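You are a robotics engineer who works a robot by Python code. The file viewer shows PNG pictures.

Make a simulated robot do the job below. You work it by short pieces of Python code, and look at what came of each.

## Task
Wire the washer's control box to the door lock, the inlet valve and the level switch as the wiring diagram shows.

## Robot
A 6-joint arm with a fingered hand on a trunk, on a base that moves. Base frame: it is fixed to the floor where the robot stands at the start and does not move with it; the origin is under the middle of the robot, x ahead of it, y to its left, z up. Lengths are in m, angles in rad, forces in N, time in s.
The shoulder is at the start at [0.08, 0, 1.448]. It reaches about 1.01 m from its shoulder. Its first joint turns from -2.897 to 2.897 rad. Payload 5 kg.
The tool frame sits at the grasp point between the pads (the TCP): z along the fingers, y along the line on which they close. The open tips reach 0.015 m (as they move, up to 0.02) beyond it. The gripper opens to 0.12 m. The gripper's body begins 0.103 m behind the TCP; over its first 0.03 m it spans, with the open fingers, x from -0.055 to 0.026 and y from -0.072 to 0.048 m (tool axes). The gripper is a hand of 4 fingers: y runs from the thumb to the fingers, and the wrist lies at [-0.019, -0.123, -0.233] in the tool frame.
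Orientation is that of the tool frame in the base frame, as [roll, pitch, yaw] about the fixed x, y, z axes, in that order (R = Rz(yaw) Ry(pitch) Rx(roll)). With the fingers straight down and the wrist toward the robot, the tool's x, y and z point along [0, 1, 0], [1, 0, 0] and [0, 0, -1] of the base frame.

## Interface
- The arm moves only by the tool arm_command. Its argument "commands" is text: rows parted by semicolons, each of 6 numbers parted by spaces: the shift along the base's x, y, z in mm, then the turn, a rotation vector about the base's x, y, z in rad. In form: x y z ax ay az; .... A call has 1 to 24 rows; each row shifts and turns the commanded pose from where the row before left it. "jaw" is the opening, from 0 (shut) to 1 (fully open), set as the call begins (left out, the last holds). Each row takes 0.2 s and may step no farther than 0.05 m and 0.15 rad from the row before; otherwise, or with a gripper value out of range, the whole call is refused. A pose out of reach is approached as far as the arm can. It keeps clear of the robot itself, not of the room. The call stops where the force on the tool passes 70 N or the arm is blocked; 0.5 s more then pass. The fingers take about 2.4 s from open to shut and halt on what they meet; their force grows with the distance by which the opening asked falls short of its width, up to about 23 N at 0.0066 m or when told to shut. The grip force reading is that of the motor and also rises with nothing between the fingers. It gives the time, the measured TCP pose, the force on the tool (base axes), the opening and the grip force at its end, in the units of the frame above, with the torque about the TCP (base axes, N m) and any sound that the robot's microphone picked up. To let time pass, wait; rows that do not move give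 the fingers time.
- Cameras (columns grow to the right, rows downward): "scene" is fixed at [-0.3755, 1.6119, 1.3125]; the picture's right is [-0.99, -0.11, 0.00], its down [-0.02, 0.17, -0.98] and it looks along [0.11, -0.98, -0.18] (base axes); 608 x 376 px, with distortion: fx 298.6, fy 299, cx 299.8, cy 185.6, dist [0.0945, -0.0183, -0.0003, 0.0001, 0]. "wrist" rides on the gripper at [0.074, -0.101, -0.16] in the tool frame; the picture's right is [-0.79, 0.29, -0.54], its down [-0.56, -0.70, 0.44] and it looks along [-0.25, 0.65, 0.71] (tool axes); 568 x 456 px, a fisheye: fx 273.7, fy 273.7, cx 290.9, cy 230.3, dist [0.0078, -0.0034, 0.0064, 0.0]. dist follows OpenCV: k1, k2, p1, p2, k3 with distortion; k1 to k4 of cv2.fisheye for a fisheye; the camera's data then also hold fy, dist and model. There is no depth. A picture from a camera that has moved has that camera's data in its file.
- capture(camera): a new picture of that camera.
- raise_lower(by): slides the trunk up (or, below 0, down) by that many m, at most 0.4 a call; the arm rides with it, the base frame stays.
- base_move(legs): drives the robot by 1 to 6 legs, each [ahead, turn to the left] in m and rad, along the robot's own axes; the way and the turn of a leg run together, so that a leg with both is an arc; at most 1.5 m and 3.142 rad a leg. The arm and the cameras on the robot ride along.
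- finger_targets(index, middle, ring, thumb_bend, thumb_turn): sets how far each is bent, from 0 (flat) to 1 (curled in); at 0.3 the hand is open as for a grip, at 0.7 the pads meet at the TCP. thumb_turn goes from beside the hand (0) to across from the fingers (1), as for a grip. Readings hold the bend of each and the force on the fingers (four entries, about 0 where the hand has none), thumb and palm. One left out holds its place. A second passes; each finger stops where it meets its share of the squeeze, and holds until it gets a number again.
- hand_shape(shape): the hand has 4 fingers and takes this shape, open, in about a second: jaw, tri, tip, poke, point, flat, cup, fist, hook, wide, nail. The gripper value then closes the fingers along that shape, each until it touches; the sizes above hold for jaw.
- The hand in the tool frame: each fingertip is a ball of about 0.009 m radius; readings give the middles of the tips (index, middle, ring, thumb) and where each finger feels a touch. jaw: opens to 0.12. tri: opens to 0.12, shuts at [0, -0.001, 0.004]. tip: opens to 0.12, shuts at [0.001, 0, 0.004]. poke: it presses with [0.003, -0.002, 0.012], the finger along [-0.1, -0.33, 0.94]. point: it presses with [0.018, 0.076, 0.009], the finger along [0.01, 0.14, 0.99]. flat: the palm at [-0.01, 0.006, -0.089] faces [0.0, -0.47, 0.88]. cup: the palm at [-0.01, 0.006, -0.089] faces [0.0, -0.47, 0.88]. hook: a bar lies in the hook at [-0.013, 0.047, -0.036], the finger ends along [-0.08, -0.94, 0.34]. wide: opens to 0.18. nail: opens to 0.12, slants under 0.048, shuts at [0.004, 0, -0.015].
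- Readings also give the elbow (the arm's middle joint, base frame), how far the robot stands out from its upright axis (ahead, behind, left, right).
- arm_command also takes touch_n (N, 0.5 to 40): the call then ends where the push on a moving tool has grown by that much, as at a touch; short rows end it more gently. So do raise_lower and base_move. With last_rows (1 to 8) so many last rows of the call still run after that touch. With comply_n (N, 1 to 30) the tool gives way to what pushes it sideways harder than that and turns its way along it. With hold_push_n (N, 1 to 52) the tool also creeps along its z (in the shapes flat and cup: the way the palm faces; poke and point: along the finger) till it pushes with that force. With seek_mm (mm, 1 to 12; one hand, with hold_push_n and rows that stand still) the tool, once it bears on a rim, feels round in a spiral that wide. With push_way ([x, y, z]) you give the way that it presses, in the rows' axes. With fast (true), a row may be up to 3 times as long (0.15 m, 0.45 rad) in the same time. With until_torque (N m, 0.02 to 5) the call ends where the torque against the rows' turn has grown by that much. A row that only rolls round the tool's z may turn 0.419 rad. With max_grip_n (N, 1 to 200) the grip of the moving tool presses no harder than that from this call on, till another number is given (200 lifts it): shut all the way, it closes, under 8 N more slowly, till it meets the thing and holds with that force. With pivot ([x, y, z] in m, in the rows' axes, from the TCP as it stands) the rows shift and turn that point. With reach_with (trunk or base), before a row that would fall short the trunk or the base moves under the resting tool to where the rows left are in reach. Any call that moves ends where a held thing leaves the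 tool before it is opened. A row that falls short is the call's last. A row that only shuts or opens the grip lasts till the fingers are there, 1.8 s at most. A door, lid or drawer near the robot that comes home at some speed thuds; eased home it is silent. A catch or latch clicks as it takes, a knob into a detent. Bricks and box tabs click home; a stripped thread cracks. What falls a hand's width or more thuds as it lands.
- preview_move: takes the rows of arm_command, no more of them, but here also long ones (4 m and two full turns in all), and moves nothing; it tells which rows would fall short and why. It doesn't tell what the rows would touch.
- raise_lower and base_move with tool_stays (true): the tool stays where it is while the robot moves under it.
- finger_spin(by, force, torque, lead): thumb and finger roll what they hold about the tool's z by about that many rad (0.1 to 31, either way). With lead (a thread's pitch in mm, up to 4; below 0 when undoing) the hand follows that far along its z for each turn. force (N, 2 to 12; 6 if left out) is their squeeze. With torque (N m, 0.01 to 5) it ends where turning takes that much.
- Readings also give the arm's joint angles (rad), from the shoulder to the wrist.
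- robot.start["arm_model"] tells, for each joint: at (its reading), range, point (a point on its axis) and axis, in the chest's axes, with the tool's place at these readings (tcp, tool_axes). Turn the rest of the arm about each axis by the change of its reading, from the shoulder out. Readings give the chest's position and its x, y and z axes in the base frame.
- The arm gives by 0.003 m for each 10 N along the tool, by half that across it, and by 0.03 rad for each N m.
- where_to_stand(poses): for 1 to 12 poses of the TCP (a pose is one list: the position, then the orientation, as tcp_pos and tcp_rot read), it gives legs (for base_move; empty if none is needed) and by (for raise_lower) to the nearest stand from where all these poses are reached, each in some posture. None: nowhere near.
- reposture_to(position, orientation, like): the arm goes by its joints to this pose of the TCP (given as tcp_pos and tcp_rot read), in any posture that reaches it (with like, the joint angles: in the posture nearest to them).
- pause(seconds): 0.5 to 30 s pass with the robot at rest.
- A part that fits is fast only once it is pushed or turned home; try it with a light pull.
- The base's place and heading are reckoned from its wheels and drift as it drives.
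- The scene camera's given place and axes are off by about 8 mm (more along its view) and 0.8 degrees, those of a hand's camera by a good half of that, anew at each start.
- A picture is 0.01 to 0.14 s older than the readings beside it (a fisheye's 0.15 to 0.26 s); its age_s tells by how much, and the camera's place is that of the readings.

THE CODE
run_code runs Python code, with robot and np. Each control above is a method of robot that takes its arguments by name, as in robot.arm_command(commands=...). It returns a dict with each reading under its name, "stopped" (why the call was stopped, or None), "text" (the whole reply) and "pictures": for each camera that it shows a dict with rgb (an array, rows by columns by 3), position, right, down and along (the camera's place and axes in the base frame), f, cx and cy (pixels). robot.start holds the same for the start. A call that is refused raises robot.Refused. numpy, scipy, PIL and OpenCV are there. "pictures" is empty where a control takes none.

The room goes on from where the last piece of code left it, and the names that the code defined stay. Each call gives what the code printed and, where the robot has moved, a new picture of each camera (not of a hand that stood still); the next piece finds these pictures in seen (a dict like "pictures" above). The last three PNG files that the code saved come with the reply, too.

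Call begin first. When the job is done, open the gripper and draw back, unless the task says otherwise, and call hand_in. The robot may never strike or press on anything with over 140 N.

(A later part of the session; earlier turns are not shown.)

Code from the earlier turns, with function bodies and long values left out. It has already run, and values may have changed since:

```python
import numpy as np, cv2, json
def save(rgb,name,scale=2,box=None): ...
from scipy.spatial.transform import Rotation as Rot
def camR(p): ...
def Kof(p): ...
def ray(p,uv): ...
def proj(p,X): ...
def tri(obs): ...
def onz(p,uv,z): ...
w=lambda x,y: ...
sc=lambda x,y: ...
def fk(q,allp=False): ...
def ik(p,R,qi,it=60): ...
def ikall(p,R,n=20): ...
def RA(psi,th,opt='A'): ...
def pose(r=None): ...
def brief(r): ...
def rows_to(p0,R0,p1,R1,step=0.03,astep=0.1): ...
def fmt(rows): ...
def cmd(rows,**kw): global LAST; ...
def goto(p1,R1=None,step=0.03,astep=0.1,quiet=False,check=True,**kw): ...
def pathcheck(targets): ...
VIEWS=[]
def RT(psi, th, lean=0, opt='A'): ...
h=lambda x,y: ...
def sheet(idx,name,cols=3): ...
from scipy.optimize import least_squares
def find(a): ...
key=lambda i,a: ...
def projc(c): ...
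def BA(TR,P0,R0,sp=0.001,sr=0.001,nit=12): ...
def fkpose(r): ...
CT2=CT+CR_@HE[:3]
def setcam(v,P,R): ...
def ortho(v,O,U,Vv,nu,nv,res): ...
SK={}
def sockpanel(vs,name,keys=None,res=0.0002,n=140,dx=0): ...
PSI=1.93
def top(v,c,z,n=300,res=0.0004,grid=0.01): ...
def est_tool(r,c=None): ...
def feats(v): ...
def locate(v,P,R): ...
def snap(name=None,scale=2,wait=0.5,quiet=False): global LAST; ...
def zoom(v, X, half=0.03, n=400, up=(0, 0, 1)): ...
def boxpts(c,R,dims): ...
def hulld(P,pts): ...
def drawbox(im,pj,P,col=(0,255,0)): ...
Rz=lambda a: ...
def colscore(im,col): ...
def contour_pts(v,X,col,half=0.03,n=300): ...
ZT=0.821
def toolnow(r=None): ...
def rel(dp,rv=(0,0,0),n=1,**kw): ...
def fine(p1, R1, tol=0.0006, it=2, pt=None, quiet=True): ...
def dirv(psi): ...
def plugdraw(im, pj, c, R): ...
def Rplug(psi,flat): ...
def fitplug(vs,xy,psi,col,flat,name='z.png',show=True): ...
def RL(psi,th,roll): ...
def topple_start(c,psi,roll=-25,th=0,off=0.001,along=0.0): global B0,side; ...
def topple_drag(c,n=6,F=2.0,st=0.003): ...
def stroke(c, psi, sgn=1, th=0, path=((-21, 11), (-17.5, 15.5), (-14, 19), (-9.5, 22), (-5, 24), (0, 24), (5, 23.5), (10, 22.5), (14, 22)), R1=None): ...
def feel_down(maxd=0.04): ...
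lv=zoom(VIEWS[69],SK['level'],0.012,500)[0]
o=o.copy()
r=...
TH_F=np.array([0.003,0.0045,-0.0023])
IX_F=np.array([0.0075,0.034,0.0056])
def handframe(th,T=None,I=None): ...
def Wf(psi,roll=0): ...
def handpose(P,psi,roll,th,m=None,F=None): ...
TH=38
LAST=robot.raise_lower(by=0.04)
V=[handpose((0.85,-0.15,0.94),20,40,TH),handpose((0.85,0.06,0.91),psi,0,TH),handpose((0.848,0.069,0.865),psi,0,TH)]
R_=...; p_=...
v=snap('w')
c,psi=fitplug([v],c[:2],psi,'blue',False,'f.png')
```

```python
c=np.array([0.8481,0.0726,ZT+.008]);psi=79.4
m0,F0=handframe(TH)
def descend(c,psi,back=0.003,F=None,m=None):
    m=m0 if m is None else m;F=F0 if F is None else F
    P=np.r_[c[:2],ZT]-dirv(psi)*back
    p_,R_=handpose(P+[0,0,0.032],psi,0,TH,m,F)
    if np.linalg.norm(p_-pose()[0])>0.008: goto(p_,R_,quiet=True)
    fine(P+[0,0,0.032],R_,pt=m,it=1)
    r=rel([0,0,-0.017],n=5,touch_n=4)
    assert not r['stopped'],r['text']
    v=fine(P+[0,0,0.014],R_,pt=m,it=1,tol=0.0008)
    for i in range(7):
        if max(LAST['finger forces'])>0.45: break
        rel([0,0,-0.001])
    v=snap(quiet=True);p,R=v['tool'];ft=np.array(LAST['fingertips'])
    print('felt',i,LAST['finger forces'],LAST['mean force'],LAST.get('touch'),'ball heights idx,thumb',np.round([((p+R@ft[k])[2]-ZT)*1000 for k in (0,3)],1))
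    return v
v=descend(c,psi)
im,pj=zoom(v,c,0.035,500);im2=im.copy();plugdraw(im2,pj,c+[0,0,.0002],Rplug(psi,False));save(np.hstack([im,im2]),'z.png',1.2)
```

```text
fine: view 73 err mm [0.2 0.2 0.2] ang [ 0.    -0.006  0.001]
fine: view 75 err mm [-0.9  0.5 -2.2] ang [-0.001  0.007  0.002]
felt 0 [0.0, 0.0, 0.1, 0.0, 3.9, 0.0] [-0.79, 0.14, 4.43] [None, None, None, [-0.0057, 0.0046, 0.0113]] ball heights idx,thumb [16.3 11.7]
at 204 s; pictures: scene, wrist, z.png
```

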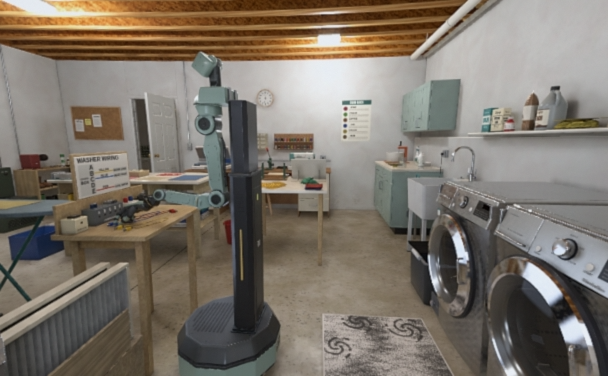

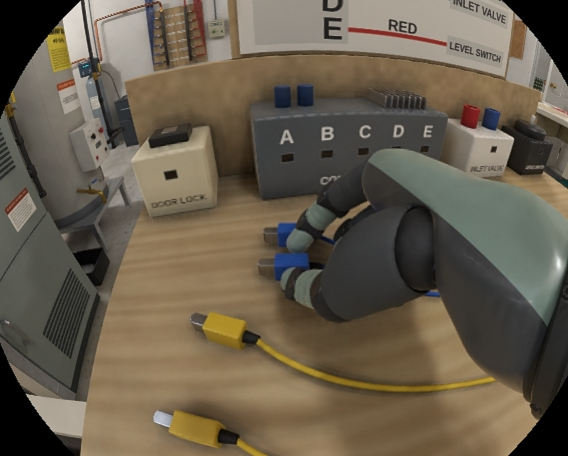

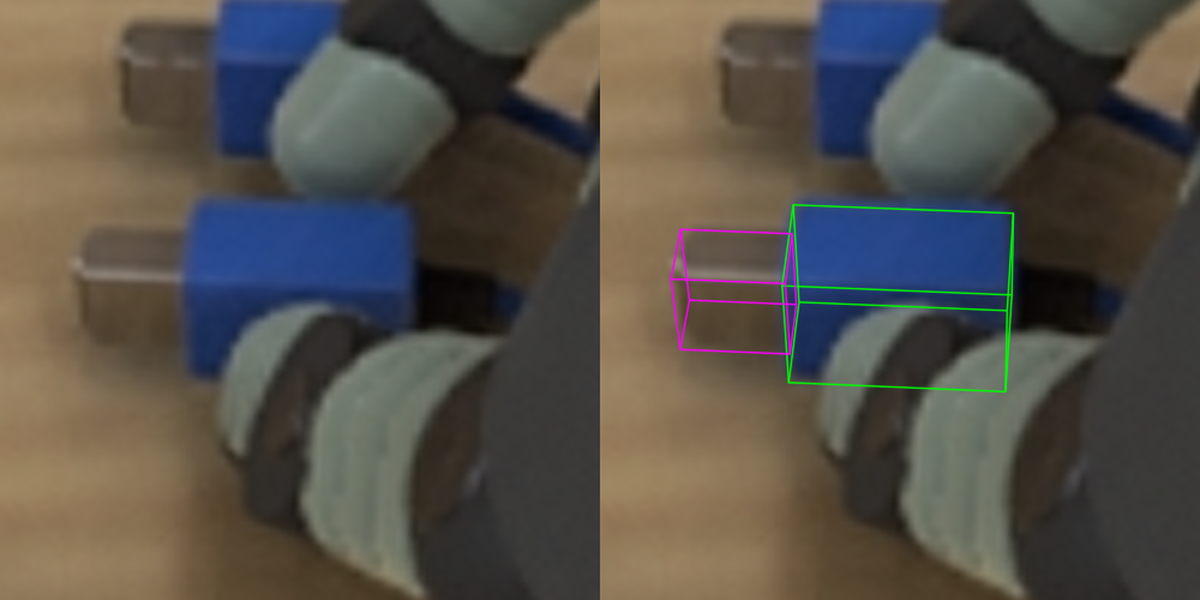

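```python
rel([0,0,0.004],n=2)
TH_F=np.array([0.0025,0.001,0.0]);IX_F=np.array([0.0075,0.031,0.0053]);m0,F0=handframe(TH)
P=np.r_[c[:2],ZT]-dirv(psi)*0.003-dirv(psi-90)*0.0003
p_,R_=handpose(P+[0,0,0.016],psi,0,TH)
v=fine(P+[0,0,0.016],R_,pt=m0,it=2)
def feel_table():
    for i in range(8):
        if max(LAST['finger forces'])>0.4: break
        rel([0,0,-0.0008])
    v=snap(quiet=True);p,R=v['tool'];ft=np.array(LAST['fingertips'])
    print('felt',i,LAST['finger forces'],LAST['mean force'],LAST.get('touch'),'ball heights idx,thumb',np.round([((p+R@ft[k])[2]-ZT)*1000 for k in (0,3)],1))
    return v
v=feel_table()
ims=[zoom(v,c,0.035,500)[0]]
r=robot.finger_targets(index=0.68,thumb_bend=0.80);LAST=r
print(r['text'])
v=snap();ims.append(zoom(v,c,0.035,500)[0]);save(np.hstack(ims),'z.png',1.2)
print(LAST['fingertips'],LAST['finger forces'],LAST['mean force'],LAST.get('touch'))
```

```text
fine: view 79 err mm [-0.4  1.  -0.6] ang [0.    0.002 0.004]
felt 5 [0.0, 0.0, 0.0, 0.0, 1.7, 0.0] [0.19, 0.35, 1.28] [None, None, None, [-0.0049, -0.0015, 0.0125]] ball heights idx,thumb [13.4 12.4]
time: 212.5
tcp_pos: [0.8305, 0.07, 0.8328]
tcp_rot: [3.094, -0.664, 1.174]
force: [0.0, 1.1, 0.8]
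mean force: [0.11, 0.05, 0.84]
ft_torque: [-0.02, 0.0, -0.01]
finger_gap: 0.0139
grasp_force: 6.1
shape: fingers
bend: [0.47, 0.93, 0.95, 0.82, 1.0]
finger forces: [6.2, 0.0, 0.0, 0.0, 5.8, 0.0]
fingertips: [[0.009, 0.0402, 0.0079], [-0.012, -0.0042, -0.0551], [-0.0334, -0.0085, -0.0654], [0.0066, 0.0179, -0.0106]]
touch: [[0.007, 0.0376, 0.0016], -, -, [0.0027, 0.0228, -0.004]]
joint angles: [0.059, -0.143, 0.0, 1.888, 0.316, -0.873, 0.49]
elbow: [0.3064, 0.001, 0.9773]
trunk travel left (down, up): [-0.668, 0.172]
robot x, y, heading: [0.2487, -0.0005, -0.004]
stands out: [0.639, 0.296, 0.338, 0.338]
chest position: [0.2455, -0.0, 1.3865]
chest axes: [[1.0, -0.0017, 0.0001], [0.0017, 1.0, 0.0], [-0.0001, 0.0, 1.0]]
view 81 tool [0.8305 0.0706 0.8322] (134, 0.33, array([ 0.1, -0.3, -0.4, -0.7, -1.7,  0.1]))
[[0.009, 0.0402, 0.0079], [-0.012, -0.0042, -0.0551], [-0.0334, -0.0085, -0.0654], [0.0066, 0.0179, -0.0106]] [6.8, 0.0, 0.0, 0.1, 6.1, 0.0] [0.13, 0.36, 1.44] [[0.0077, 0.0369, 0.002], None, None, [0.0032, 0.0225, -0.0032]]
at 213 s; pictures: scene, wrist, z.png
```

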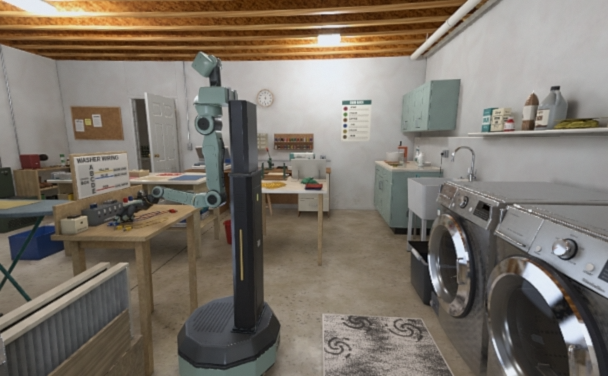

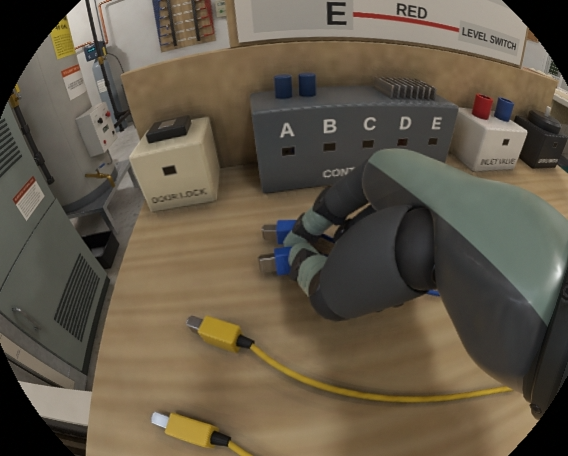

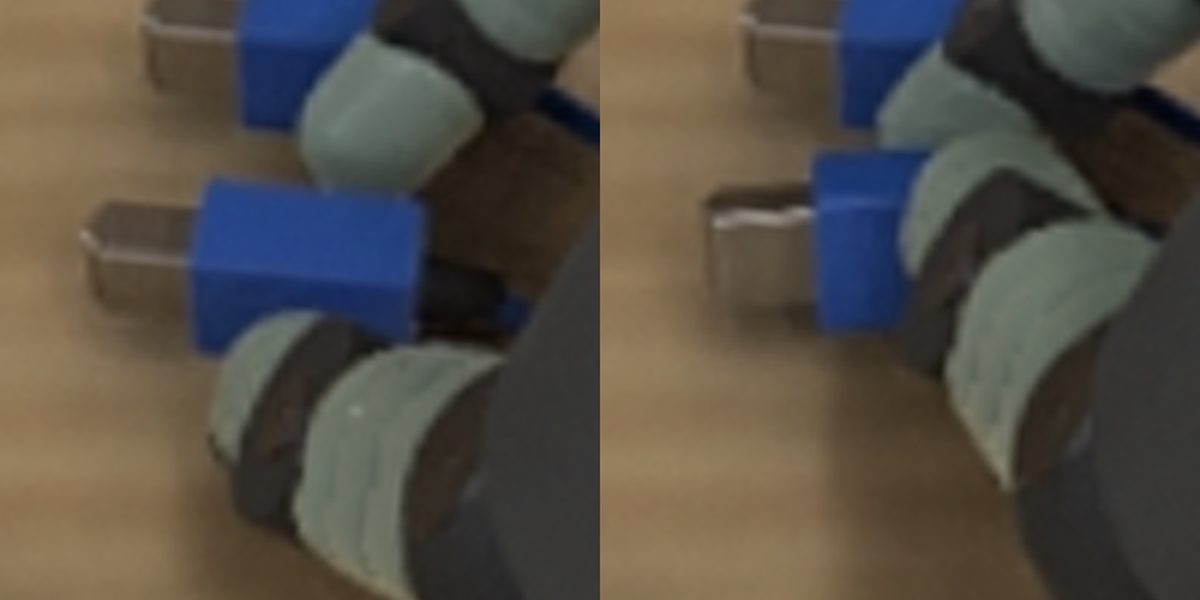

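```python
LAST=robot.finger_targets(index=0.47,thumb_bend=0.70)
print(LAST['fingertips'],LAST['finger forces'])
rel([0,0,0.06],n=6)
v=snap()
v0=v
p,R=pose();goto([0.84,0.04,0.93],RA(79,25),quiet=True)
LAST=robot.hand_shape(shape='tip');cmd([np.zeros(6)],jaw=0.2)
v=snap('w');print(LAST['fingertips'],LAST['finger_gap'])
c,psi=fitplug([v0,v],c[:2],psi,'blue',False,'f.png')
```

```text
[[0.0082, 0.0432, 0.0056], [-0.012, -0.0042, -0.0551], [-0.0334, -0.0085, -0.0654], [-0.0006, 0.0055, -0.0026]] [0.0, 0.0, 0.0, 0.0, 0.7, 0.1]
view 82 tool [0.8309 0.07   0.8905] (218, 0.25, array([-0.1, -0.6, -0.2, -0.6,  0. ,  0. ]))
view 83 tool [0.8402 0.0381 0.931 ] (299, 0.23, array([ 0.5, -0.2, -0.2, -0.6, -0.2,  0.6]))
[[0.0005, 0.0215, 0.0044], [-0.0102, -0.0036, -0.0558], [-0.032, -0.0074, -0.0658], [0.0007, -0.0222, 0.0032]] 0.0247
plug blue upright [ 0.8545  0.0699 83.0055] res 19.31
at 221 s; pictures: scene, wrist, w.png, f.png
```

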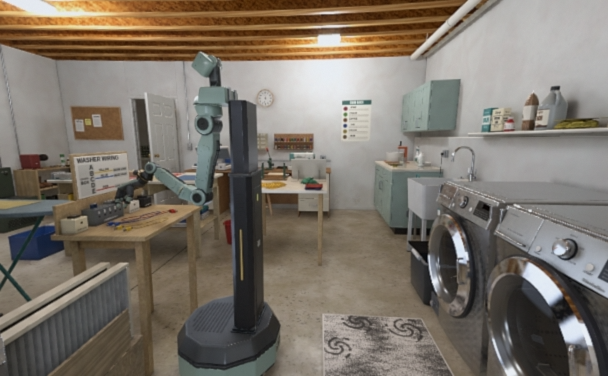

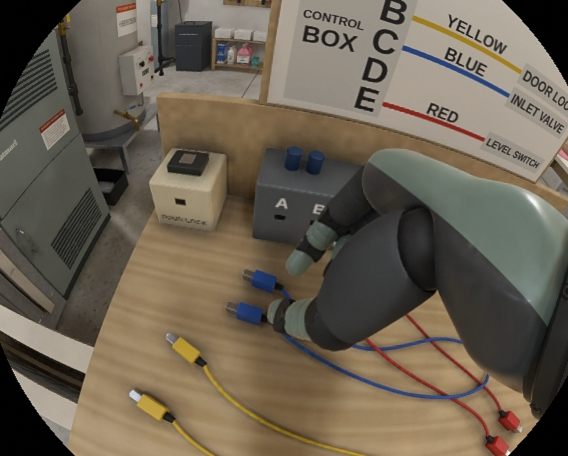

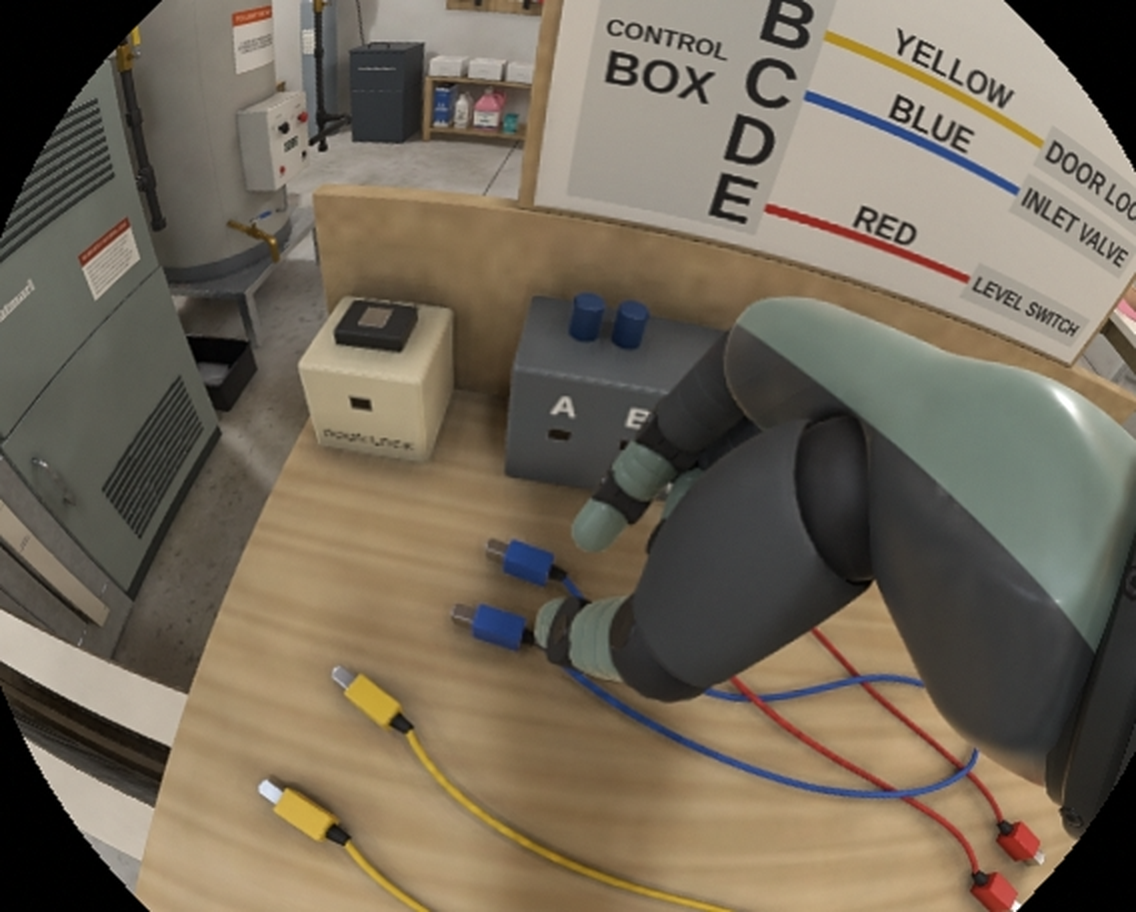

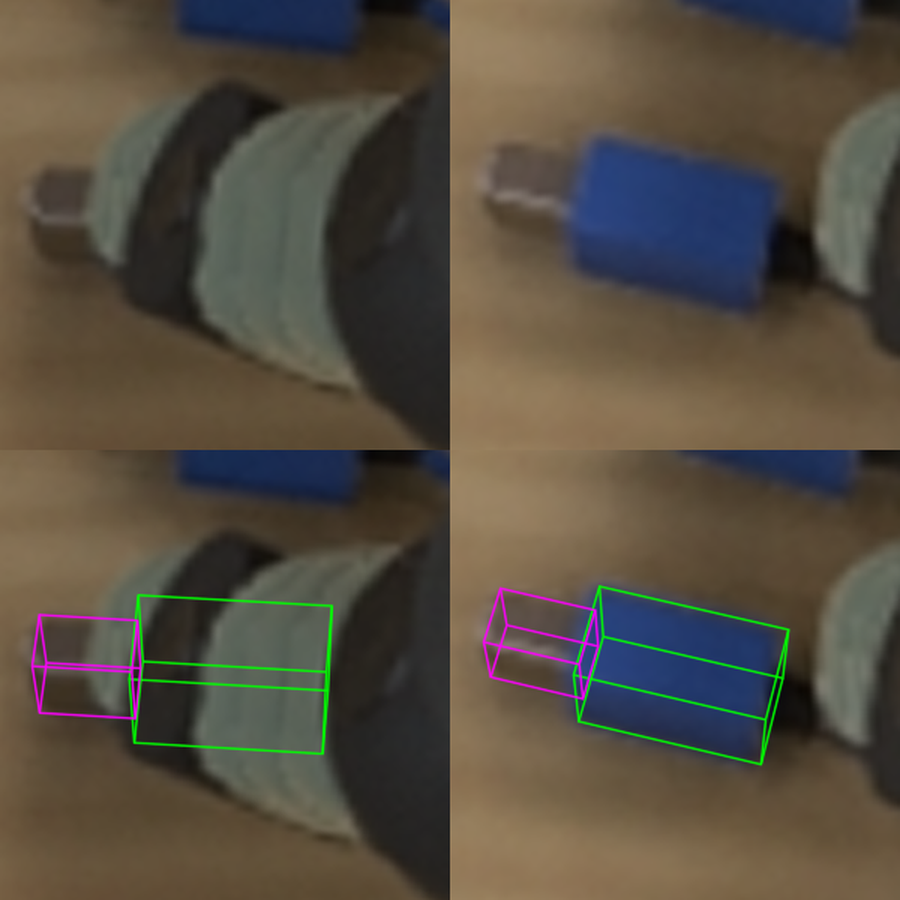

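```python
c,psi=fitplug([v],c[:2],psi,'blue',False,'f.png')
TH=36;LEAN=5
def stdframe(th,lean):
    m=np.array([0.0005,0,0.0042]);d=np.array([np.cos(np.radians(th)),0,np.sin(np.radians(th))]);a=np.array([0,1.,0])
    F=Rot.from_rotvec(d*np.radians(lean)).as_matrix()@np.stack([d,a,np.cross(a,d)],1)
    return m,F
m0,F0=stdframe(TH,LEAN);print(F0)
def handpose(P,psi,roll,th=None,m=None,F=None):
    m=m0 if m is None else m;F=F0 if F is None else F
    R=Wf(psi,roll)@F.T;return np.array(P)-R@m,R
def descend(c,psi,back=0.003):
    P=np.r_[c[:2],ZT]-dirv(psi)*back
    p_,R_=handpose(P+[0,0,0.036],psi,0)
    goto(p_,R_,quiet=True)
    fine(P+[0,0,0.035],R_,pt=m0,it=1)
    r=rel([0,0,-0.017],n=5,touch_n=4)
    assert not r['stopped'],r['text']
    fine(P+[0,0,0.0165],R_,pt=m0,it=1,tol=0.0008)
    v=feel_table()
    im,pj=zoom(v,c,0.035,500);im2=im.copy();plugdraw(im2,pj,c,Rplug(psi,False));save(np.hstack([im,im2]),'z.png',1.2)
    return v
pathcheck([handpose(c+[0,0,0.03],psi,0)])
v=descend(c,psi)
```

```text
plug blue upright [ 0.8547  0.071  82.405 ] res 1.28
[[ 0.809  -0.0512  0.5855]
 [-0.      0.9962  0.0872]
 [ 0.5878  0.0705 -0.8059]]
  to [0.8541 0.0682 0.8621] q [ 0.17 -0.    1.83  0.59 -1.09  0.08] worst 0.0 min|q5| 1.09 elbow [ 0.36 -0.01  0.98]
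fine: view 85 err mm [ 0.  -1.2  0.4] ang [-0.004 -0.    -0.001]
fine: view 87 err mm [ 0.4 -0.2  0.3] ang [-0.004 -0.    -0.   ]
felt 3 [0.0, 0.0, 0.0, 0.0, 0.9, 0.0] [0.45, -0.48, 0.67] [None, None, None, [-0.0071, -0.0232, 0.0144]] ball heights idx,thumb [15.3 12.7]
at 229 s; pictures: scene, wrist, f.png, z.png
```

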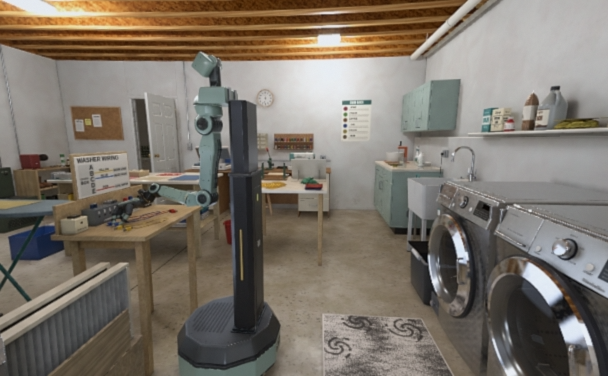

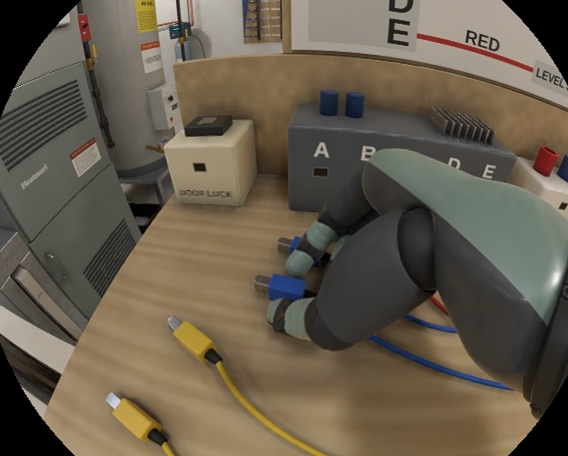

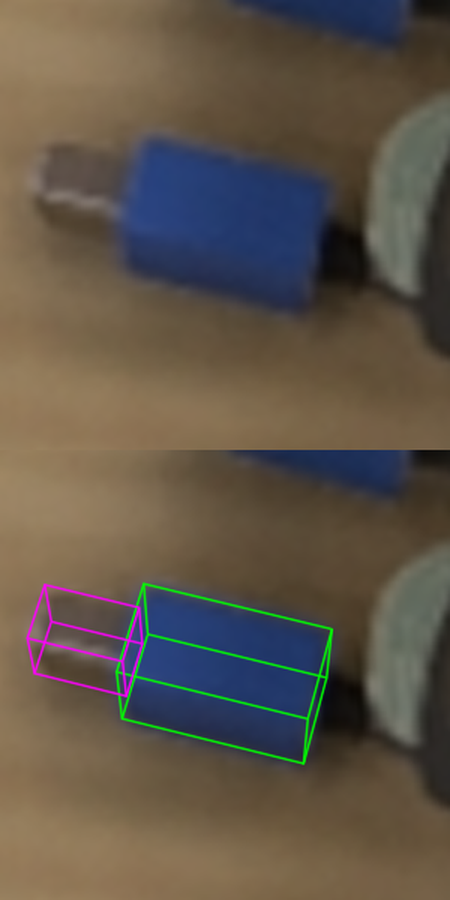

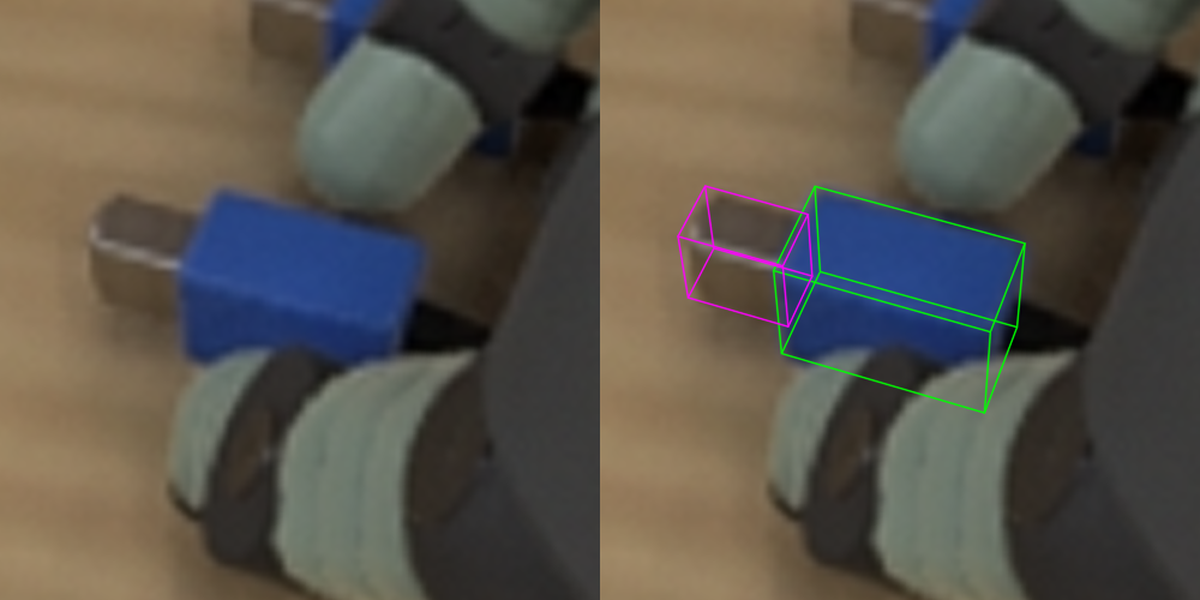

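```python
def touchinfo(v,c=None,Rp=None):
    p,R=v['tool'];r=v['r'];tc=r.get('touch') or [None]*4
    print('gap',r['finger_gap'],'gf',r['grasp_force'],'ff',r['finger forces'],'F',r.get('mean force'),'tips',r['fingertips'][0],r['fingertips'][3])
    for k in (0,3):
        if tc[k] is not None: print('   touch',k,tc[k],'height',round(((p+R@tc[k])[2]-ZT)*1000,1),'ball',round(((p+R@r['fingertips'][k])[2]-ZT)*1000,1))
cmd([np.zeros(6)],jaw=0.14);v=feel_table()
ims=[zoom(v,c,0.03,500)[0]]
cmd([np.zeros(6)]*3,jaw=0.0);v=snap();touchinfo(v)
ims.append(zoom(v,c,0.03,500)[0]);save(np.hstack(ims),'z.png',1.2)
VG=v
```

```text
felt 0 [0.1, 0.0, 0.0, 0.1, 0.0, 0.0] [0.0, 0.08, 0.99] None ball heights idx,thumb [15.4 12.8]
view 90 tool [0.8546 0.0645 0.8414] (87, 0.36, array([-0.1, -0.4, -0.4, -0.3, -0.9, -0.1]))
gap 0.0092 gf 23.0 ff [24.9, 0.1, 0.1, 0.1, 22.6, 0.0] F [1.14, -0.51, 6.38] tips [0.0034, 0.0128, 0.0047] [-0.01, -0.0104, 0.0016]
   touch 0 [0.0014, 0.0075, 0.0044] height 18.3 ball 19.8
   touch 3 [-0.0072, -0.0042, 0.001] height 15.0 ball 12.3
at 233 s; pictures: scene, wrist, z.png
```

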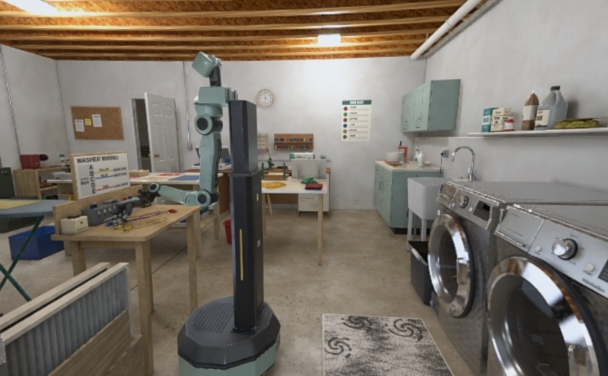

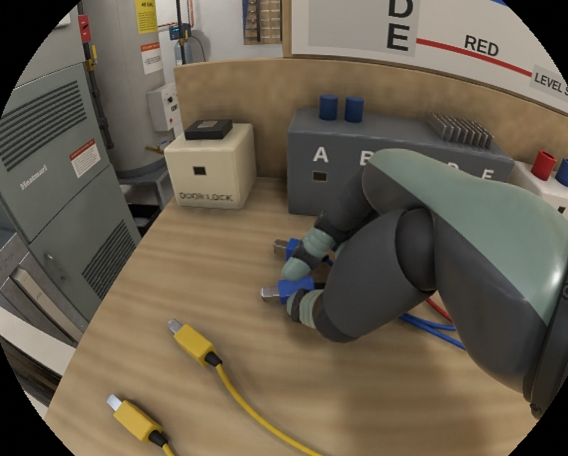

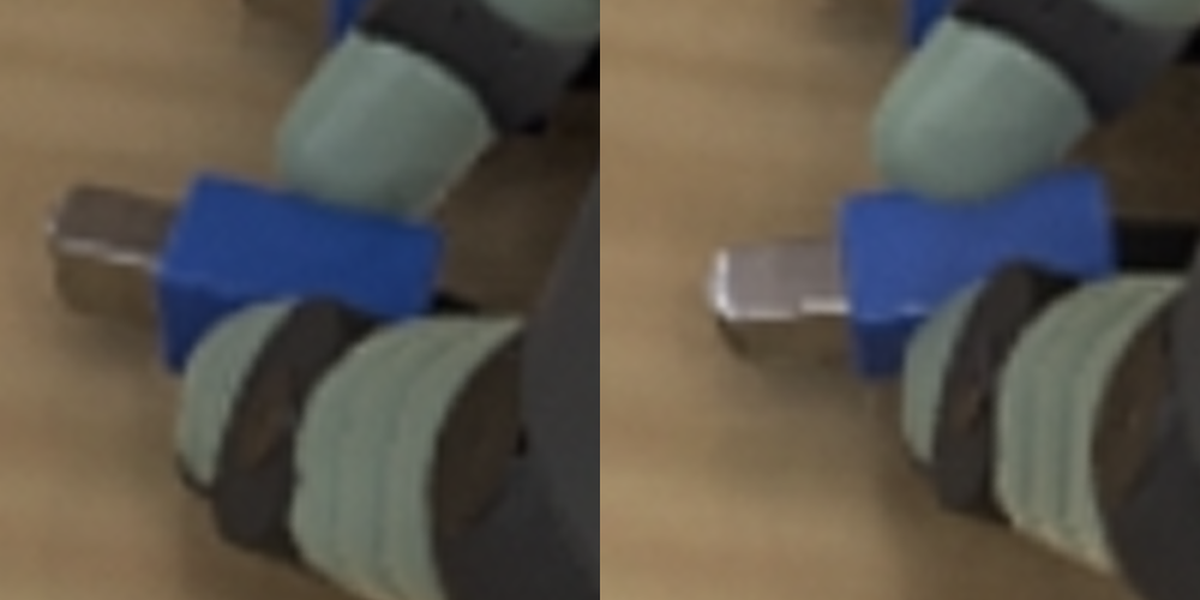

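```python
rel([0,0,0.03],n=5);v=snap();touchinfo(v)
def handview(v,n=600,half=0.028):
    # zoom about the pinch, drawn in the tool frame
    p,R=v['tool'];im,pj=zoom(v,p+R@np.array([0.006,0,0.008]),half,n,up=R@np.array([0,1.,0]))
    return im,(lambda Xt:pj(p+np.array(Xt,float).reshape(-1,3)@R.T))
im,pjt=handview(v);im0,_=handview(VG)
save(np.hstack([im0,im]),'z.png',1.3)
```

```text
view 91 tool [0.8536 0.0668 0.8672] (126, 0.29, array([ 1. ,  0.2, -0.2, -0.7, -1.2,  0.3]))
gap 0.0073 gf 23.3 ff [24.2, 0.0, 0.1, 0.0, 24.5, 0.0] F [0.1, 0.22, -0.08] tips [0.0039, 0.0067, 0.003] [-0.0171, -0.0101, 0.0001]
   touch 0 [-0.0012, 0.0047, 0.0034] height 43.2 ball 46.6
   touch 3 [-0.0107, -0.0067, 0.0003] height 39.1 ball 35.3
at 235 s; pictures: scene, wrist, z.png
```

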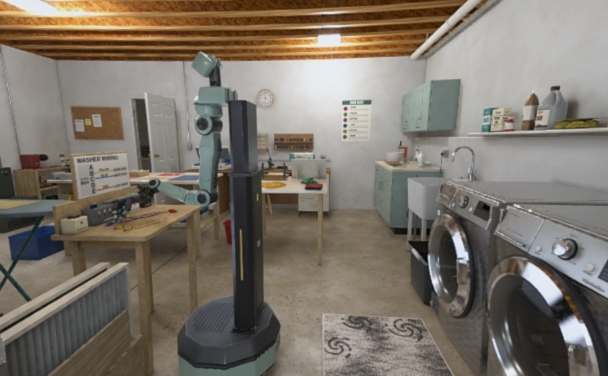

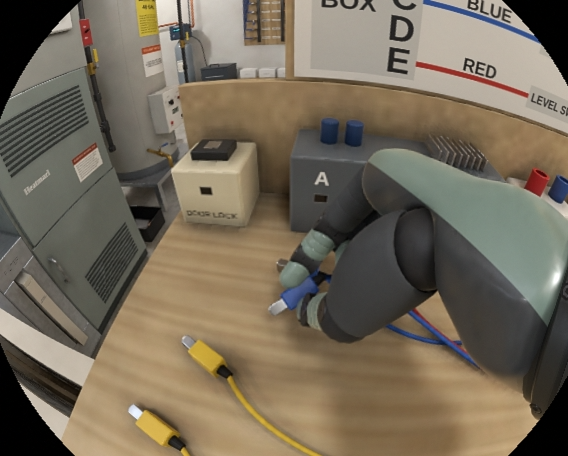

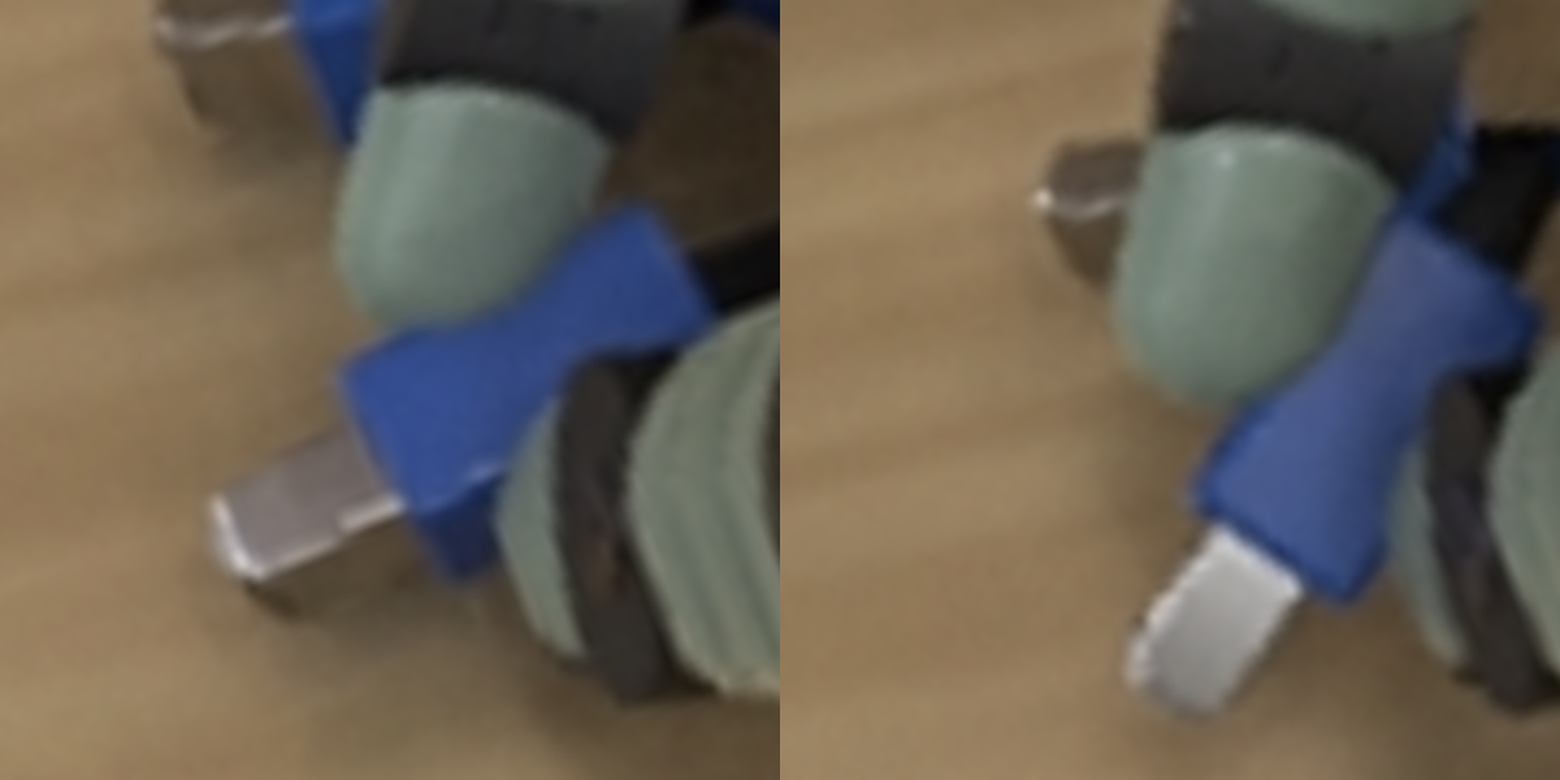

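```python
rel([0,0,-0.012],n=3)
ims=[]
for F_ in (14,10,7):
    cmd([np.zeros(6)]*5,max_grip_n=F_,jaw=0.0);v=snap(quiet=True);touchinfo(v);ims.append(handview(v,500)[0])
save(np.hstack(ims),'z.png',1)
```

```text
gap 0.0062 gf 13.8 ff [16.1, 0.1, 0.1, 0.1, 16.3, 0.1] F [-0.08, 0.16, -0.1] tips [0.0022, 0.0087, 0.0036] [-0.0117, -0.0129, 0.0013]
   touch 0 [-0.0012, 0.0046, 0.0042] height 30.2 ball 33.0
   touch 3 [-0.0076, -0.0068, 0.0022] height 27.0 ball 24.8
gap 0.0058 gf 10.0 ff [11.3, 0.0, 0.1, 0.0, 11.4, 0.0] F [0.12, -0.04, -0.34] tips [0.0022, 0.0087, 0.0036] [-0.013, -0.0126, 0.0025]
   touch 0 [-0.0006, 0.0043, 0.004] height 30.6 ball 33.0
   touch 3 [-0.0079, -0.007, 0.0023] height 26.8 ball 23.1
gap 0.0046 gf 7.1 ff [7.8, 0.1, 0.0, 0.0, 7.8, 0.1] F [-0.01, 0.06, -0.08] tips [0.0018, 0.011, 0.0048] [-0.0115, -0.0137, 0.0032]
   touch 0 [0.0004, 0.0047, 0.0053] height 30.2 ball 31.9
   touch 3 [-0.0069, -0.0072, 0.0029] height 26.8 ball 23.3
at 241 s; pictures: scene, wrist, z.png
```

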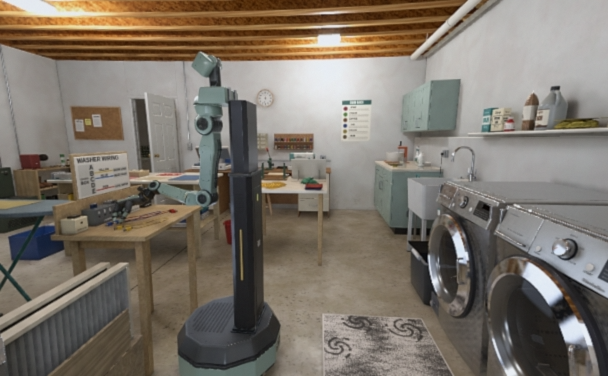

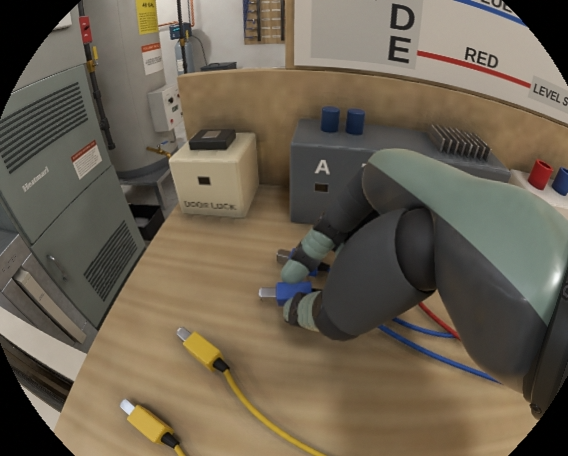

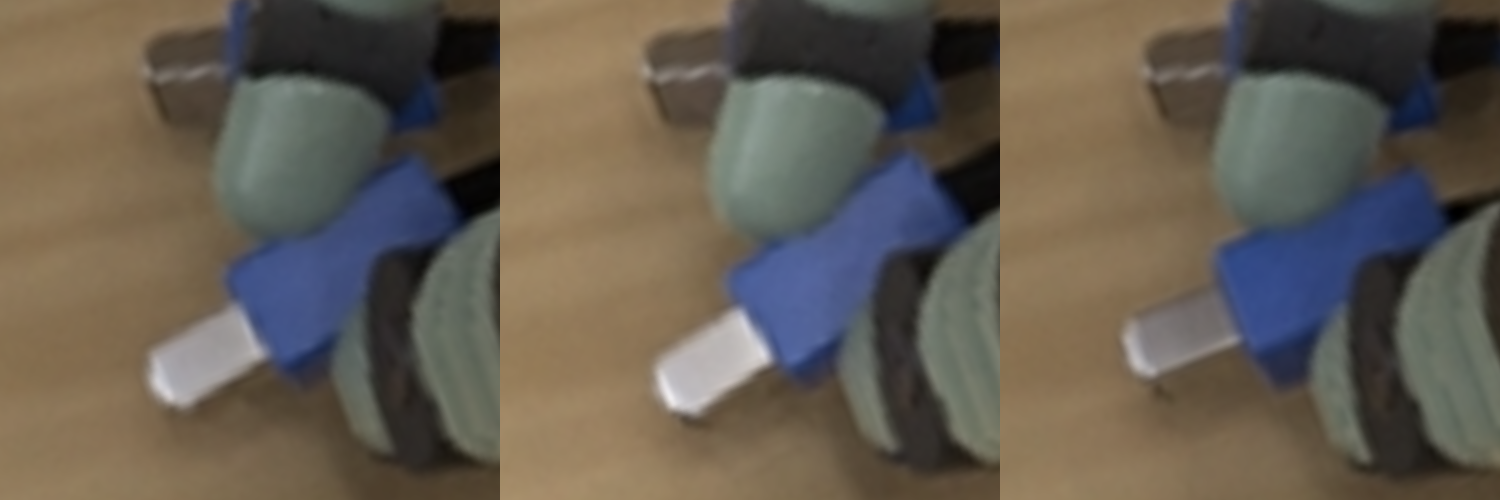

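```python
from scipy.ndimage import map_coordinates
TL,TW,TN=0.013,0.012,0.008
BL,BW,BH=0.025,0.016,0.013
# plug frame here: x axis, y narrow way (thumb->index), z wide way (former top)
def plug_edges():
    E=[]
    def box(x0,x1,hy,hz,tag,skip=()):
        for sy in (-1,1):
            for sz in (-1,1): E.append(((x0,sy*hy,sz*hz),(x1,sy*hy,sz*hz),(0,sy,0),(0,0,sz),tag))
        for x,sx in ((x0,-1),(x1,1)):
            if sx in skip: continue
            for sy in (-1,1): E.append(((x,sy*hy,-hz),(x,sy*hy,hz),(sx,0,0),(0,sy,0),tag))
            for sz in (-1,1): E.append(((x,-hy,sz*hz),(x,hy,sz*hz),(sx,0,0),(0,0,sz),tag))
    box(-BL/2,BL/2,BH/2,BW/2,'b');box(BL/2,BL/2+TL-0.003,TN/2,TW/2,'t',(-1,1))
    x1=BL/2+TL;x0=x1-0.003;hn=0.0013
    for sz in (-1,1):
        for sy in (-1,1): E.append(((x0,sy*TN/2,sz*TW/2),(x1,sy*hn,sz*TW/2),(.7,.7*sy,0),(0,0,sz),'n'))
        E.append(((x1,-hn,sz*TW/2),(x1,hn,sz*TW/2),(1,0,0),(0,0,sz),'n'))
    for sy in (-1,1):
        E.append(((x1,sy*hn,-TW/2),(x1,sy*hn,TW/2),(1,0,0),(.7,.7*sy,0),'n'))
        E.append(((x0,sy*TN/2,-TW/2),(x0,sy*TN/2,TW/2),(0,sy,0),(.7,.7*sy,0),'n'))
    return [tuple(np.array(a,float) for a in e[:4])+(e[4],) for e in E]
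PE=plug_edges()
def visedges(c,R,cam):
    out=[];cl=R.T@(cam-c)
    for a,b,n1,n2,t in PE:
        w_=cl-(a+b)/2;w_/=np.linalg.norm(w_);v1,v2=n1@w_,n2@w_
        if max(v1,v2)>0.03: out.append((a,b,t,min(v1,v2)))
    return out
def drawplug(im,pj,c,R,cam):
    for a,b,t,s_ in visedges(c,R,cam):
        uv=pj(np.array([c+R@a,c+R@b]));cv2.line(im,tuple((uv[0]*16).astype(int)),tuple((uv[1]*16).astype(int)),(0,255,0) if t=='b' else (255,0,255),1,cv2.LINE_AA,4)
    return im
def hidden(P,cl):
    # is the plug-frame point P hidden by body or tip?
    for lo,hi in (((-BL/2,-BH/2,-BW/2),(BL/2,BH/2,BW/2)),((BL/2,-TN/2,-TW/2),(BL/2+TL-.002,TN/2,TW/2))):
        lo=np.array(lo)+2e-4;hi=np.array(hi)-2e-4;d=cl-P;t0=(lo-P)/d;t1=(hi-P)/d
        if max(np.minimum(t0,t1).max(),0)<np.maximum(t0,t1).min(): return True
    return False
def fingermask(im):
    f=cv2.GaussianBlur(im,(0,0),3).astype(float);r_,g,b=f[...,0],f[...,1],f[...,2];mx=f.max(2);mn=f.min(2)
    m=((g>r_+1)&(g>b+3))|((mx<62)&(mx-mn<14))
    m=cv2.morphologyEx(m.astype(np.uint8),cv2.MORPH_OPEN,np.ones((17,17),np.uint8))
    return cv2.dilate(m,np.ones((15,15),np.uint8))>0
def inhand(v,c,R,ranges=(22,14,9,6,6),show='z.png',nsig=8):
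    im,pjt=handview(v,600,0.03);fm=fingermask(im);f=cv2.GaussianBlur(im.astype(np.float32),(0,0),2.5);f=np.log(f+25)
    r=v['r'];tc=r.get('touch') or [None]*4;ft=np.array(r['fingertips'])
    if tc[0] is not None and tc[3] is not None: mt=(np.array(tc[0])+tc[3])/2
    else: mt=(ft[0]+ft[3])/2
    nt=ft[0]-ft[3];nt/=np.linalg.norm(nt)
    for rg in ranges:
        cl=R.T@(CT2-c);Ps=[];Ns=[];Ts=[]
        for a,b,t,s_ in visedges(c,R,CT2):
            if abs(s_)<0.12 and s_>0: continue
            L=np.linalg.norm(b-a);k=max(1,int(L/0.0008))
            for u in (np.arange(k)+.5)/k:
                if t!='n' and min(u,1-u)*L<0.0012: continue
                P=a+(b-a)*u
                if hidden(P,cl): continue
                uv=pjt(np.array([c+R@P,c+R@(P+(b-a)*0.01)]));e=uv[1]-uv[0];e/=np.linalg.norm(e);n=np.array([-e[1],e[0]])
                ss=np.arange(-rg-1,rg+2,1.0);xy=uv[0]+ss[:,None]*n
                if xy.min()<0 or xy.max()>598: continue
                pr=np.stack([map_coordinates(f[...,k_],[xy[:,1],xy[:,0]],order=1) for k_ in range(3)],1)
                g=np.linalg.norm(pr[2:]-pr[:-2],axis=1);j=np.argmax(g*(1-0.3*(ss[1:-1]/rg)**2))
                q_=xy[j+1]
                if g[j]<0.012 or j in (0,len(g)-1) or fm[int(q_[1]),int(q_[0])] or fm[int(uv[0][1]),int(uv[0][0])]: continue
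                Ps.append(P);Ns.append(n);Ts.append(q_)
        Ps,Ns,Ts=map(np.array,(Ps,Ns,Ts))
        def res(x):
            R_=Rot.from_rotvec(x[3:]).as_matrix()@R;c_=c+x[:3]
            e=((pjt(c_+Ps@R_.T)-Ts)*Ns).sum(1)
            e=np.sign(e)*np.sqrt(np.log1p((e/3)**2))*3/5
            return np.r_[e,(R_[:,1]@(mt-c_))/0.0004,np.cross(R_[:,1],nt)/np.radians(nsig),x[:3]/0.005,x[3:]/0.2]
        o=least_squares(res,np.zeros(6),x_scale=[1e-3]*3+[.05]*3);x=o.x
        R=Rot.from_rotvec(x[3:]).as_matrix()@R;c=c+x[:3]
    cov=np.linalg.inv(o.jac.T@o.jac);sd=np.sqrt(np.diag(cov))
    print('inhand c',np.round(c*1000,1),'nose',np.round((c+R@[BL/2+TL,0,0])*1000,1),'d',R[:,0].round(3),'n',R[:,1].round(3),'pts',len(Ps),'res',np.median(np.abs(o.fun[:len(Ps)])*5).round(1),'sd',np.round(np.r_[sd[:3]*1000,np.degrees(sd[3:])],1))
    print('   touches in plug frame',[np.round(R.T@(np.array(tc[k])-c)*1000,1) for k in (0,3) if tc[k] is not None],'ball line',nt.round(3))
    if show:
        im2=drawplug(im.copy(),pjt,c,R,CT2)
        for q_ in Ts: cv2.circle(im2,tuple(np.round(q_).astype(int)),1,(255,255,0),-1)
        save(np.hstack([im,im2]),show,1.2)
    return c,R
def init_inhand(v,uv_nose,uv_rear=None,th=36,back=0.003,topoff=0.005):
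    r=v['r'];ft=np.array(r['fingertips']);tc=r.get('touch');m=(np.array(tc[0])+tc[3])/2
    n=ft[0]-ft[3];n/=np.linalg.norm(n);d=np.array([np.cos(np.radians(th)),0,np.sin(np.radians(th))]);d-=n*(n@d);d/=np.linalg.norm(d)
    R=np.stack([d,n,np.cross(d,n)],1)   # z = away from hand
    return m+d*back+R[:,2]*topoff,R
ct,Rt_p=init_inhand(v,None)
im,pjt=handview(v,600,0.03);save(drawplug(im.copy(),pjt,ct,Rt_p,CT2),'i.png',1)
ct,Rt_p=inhand(v,ct,Rt_p)
```

```text
inhand c [-6.2 -0.7  9.3] nose [12.9 -9.4 23.7] d [ 0.75  -0.342  0.566] n [0.37  0.926 0.069] pts 136 res 1.5 sd [0.3 0.4 0.7 0.8 1.  0.8]
   touches in plug frame [array([ 0.8,  7.2, -6.1]), array([-1.9, -6.7, -5.9])] ball line [0.473 0.879 0.057]
at 241 s; pictures: i.png, z.png
```

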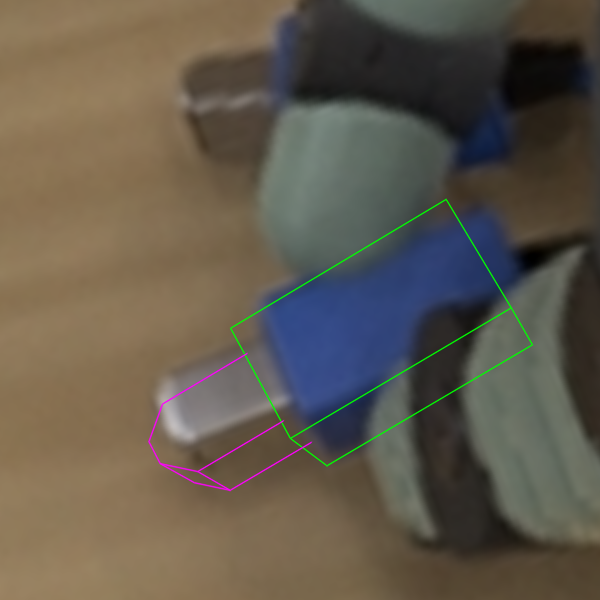

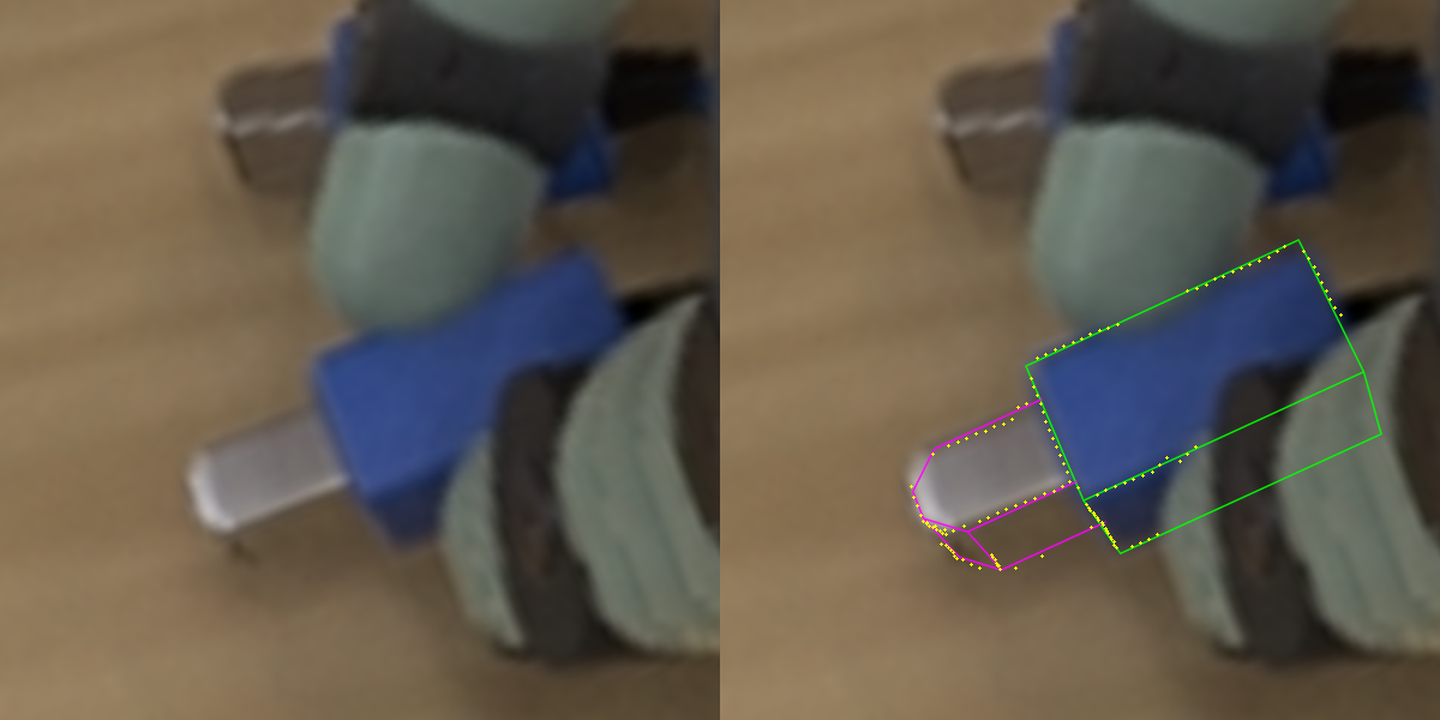

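```python
def plugframe_world(psi,roll):
    W=Wf(psi,roll);return np.stack([W[:,0],W[:,1],np.cross(W[:,0],W[:,1])],1)
def holdpose(Pc_,psi,roll,ct,Rp):
    R=plugframe_world(psi,roll)@Rp.T;return np.array(Pc_)-R@ct,R
def setdown(xy,psi,ct,Rp,jaw=0.2):
    p_,R_=holdpose(np.r_[xy,ZT+BW/2+0.012],psi,0,ct,Rp);goto(p_,R_,quiet=True,step=0.015,astep=0.06)
    r=rel([0,0,-0.014],n=12,touch_n=1.5);v=snap(quiet=True);p,R=v['tool'];print('plug centre over table',((p+R@ct)[2]-ZT)*1000,LAST['mean force'])
    cmd([np.zeros(6)]*3,jaw=jaw);rel([0,0,0.04],n=6)
setdown([0.85,0.068],80,ct,Rt_p)
p,R=pose();goto([0.84,0.04,0.92],RA(79,25),quiet=True)
v=snap('w');print(LAST['fingertips'],LAST['finger_gap'])
c,psi=fitplug([v],[0.85,0.068],80,'blue',False,'f.png')
```

```text
plug centre over table 9.602765856769114 [-0.27, -0.36, 0.76]
view 96 tool [0.8382 0.0407 0.9184] (274, 0.21, array([ 0.7, -0.4, -0.3, -0.7, -1.1, -0.1]))
[[0.0014, 0.021, 0.0047], [-0.0125, -0.0051, -0.0559], [-0.0322, -0.0081, -0.0654], [-0.0011, -0.0224, 0.0032]] 0.0245
plug blue upright [ 0.8514  0.0682 81.7166] res 0.59
at 252 s; pictures: scene, wrist, w.png, f.png
```

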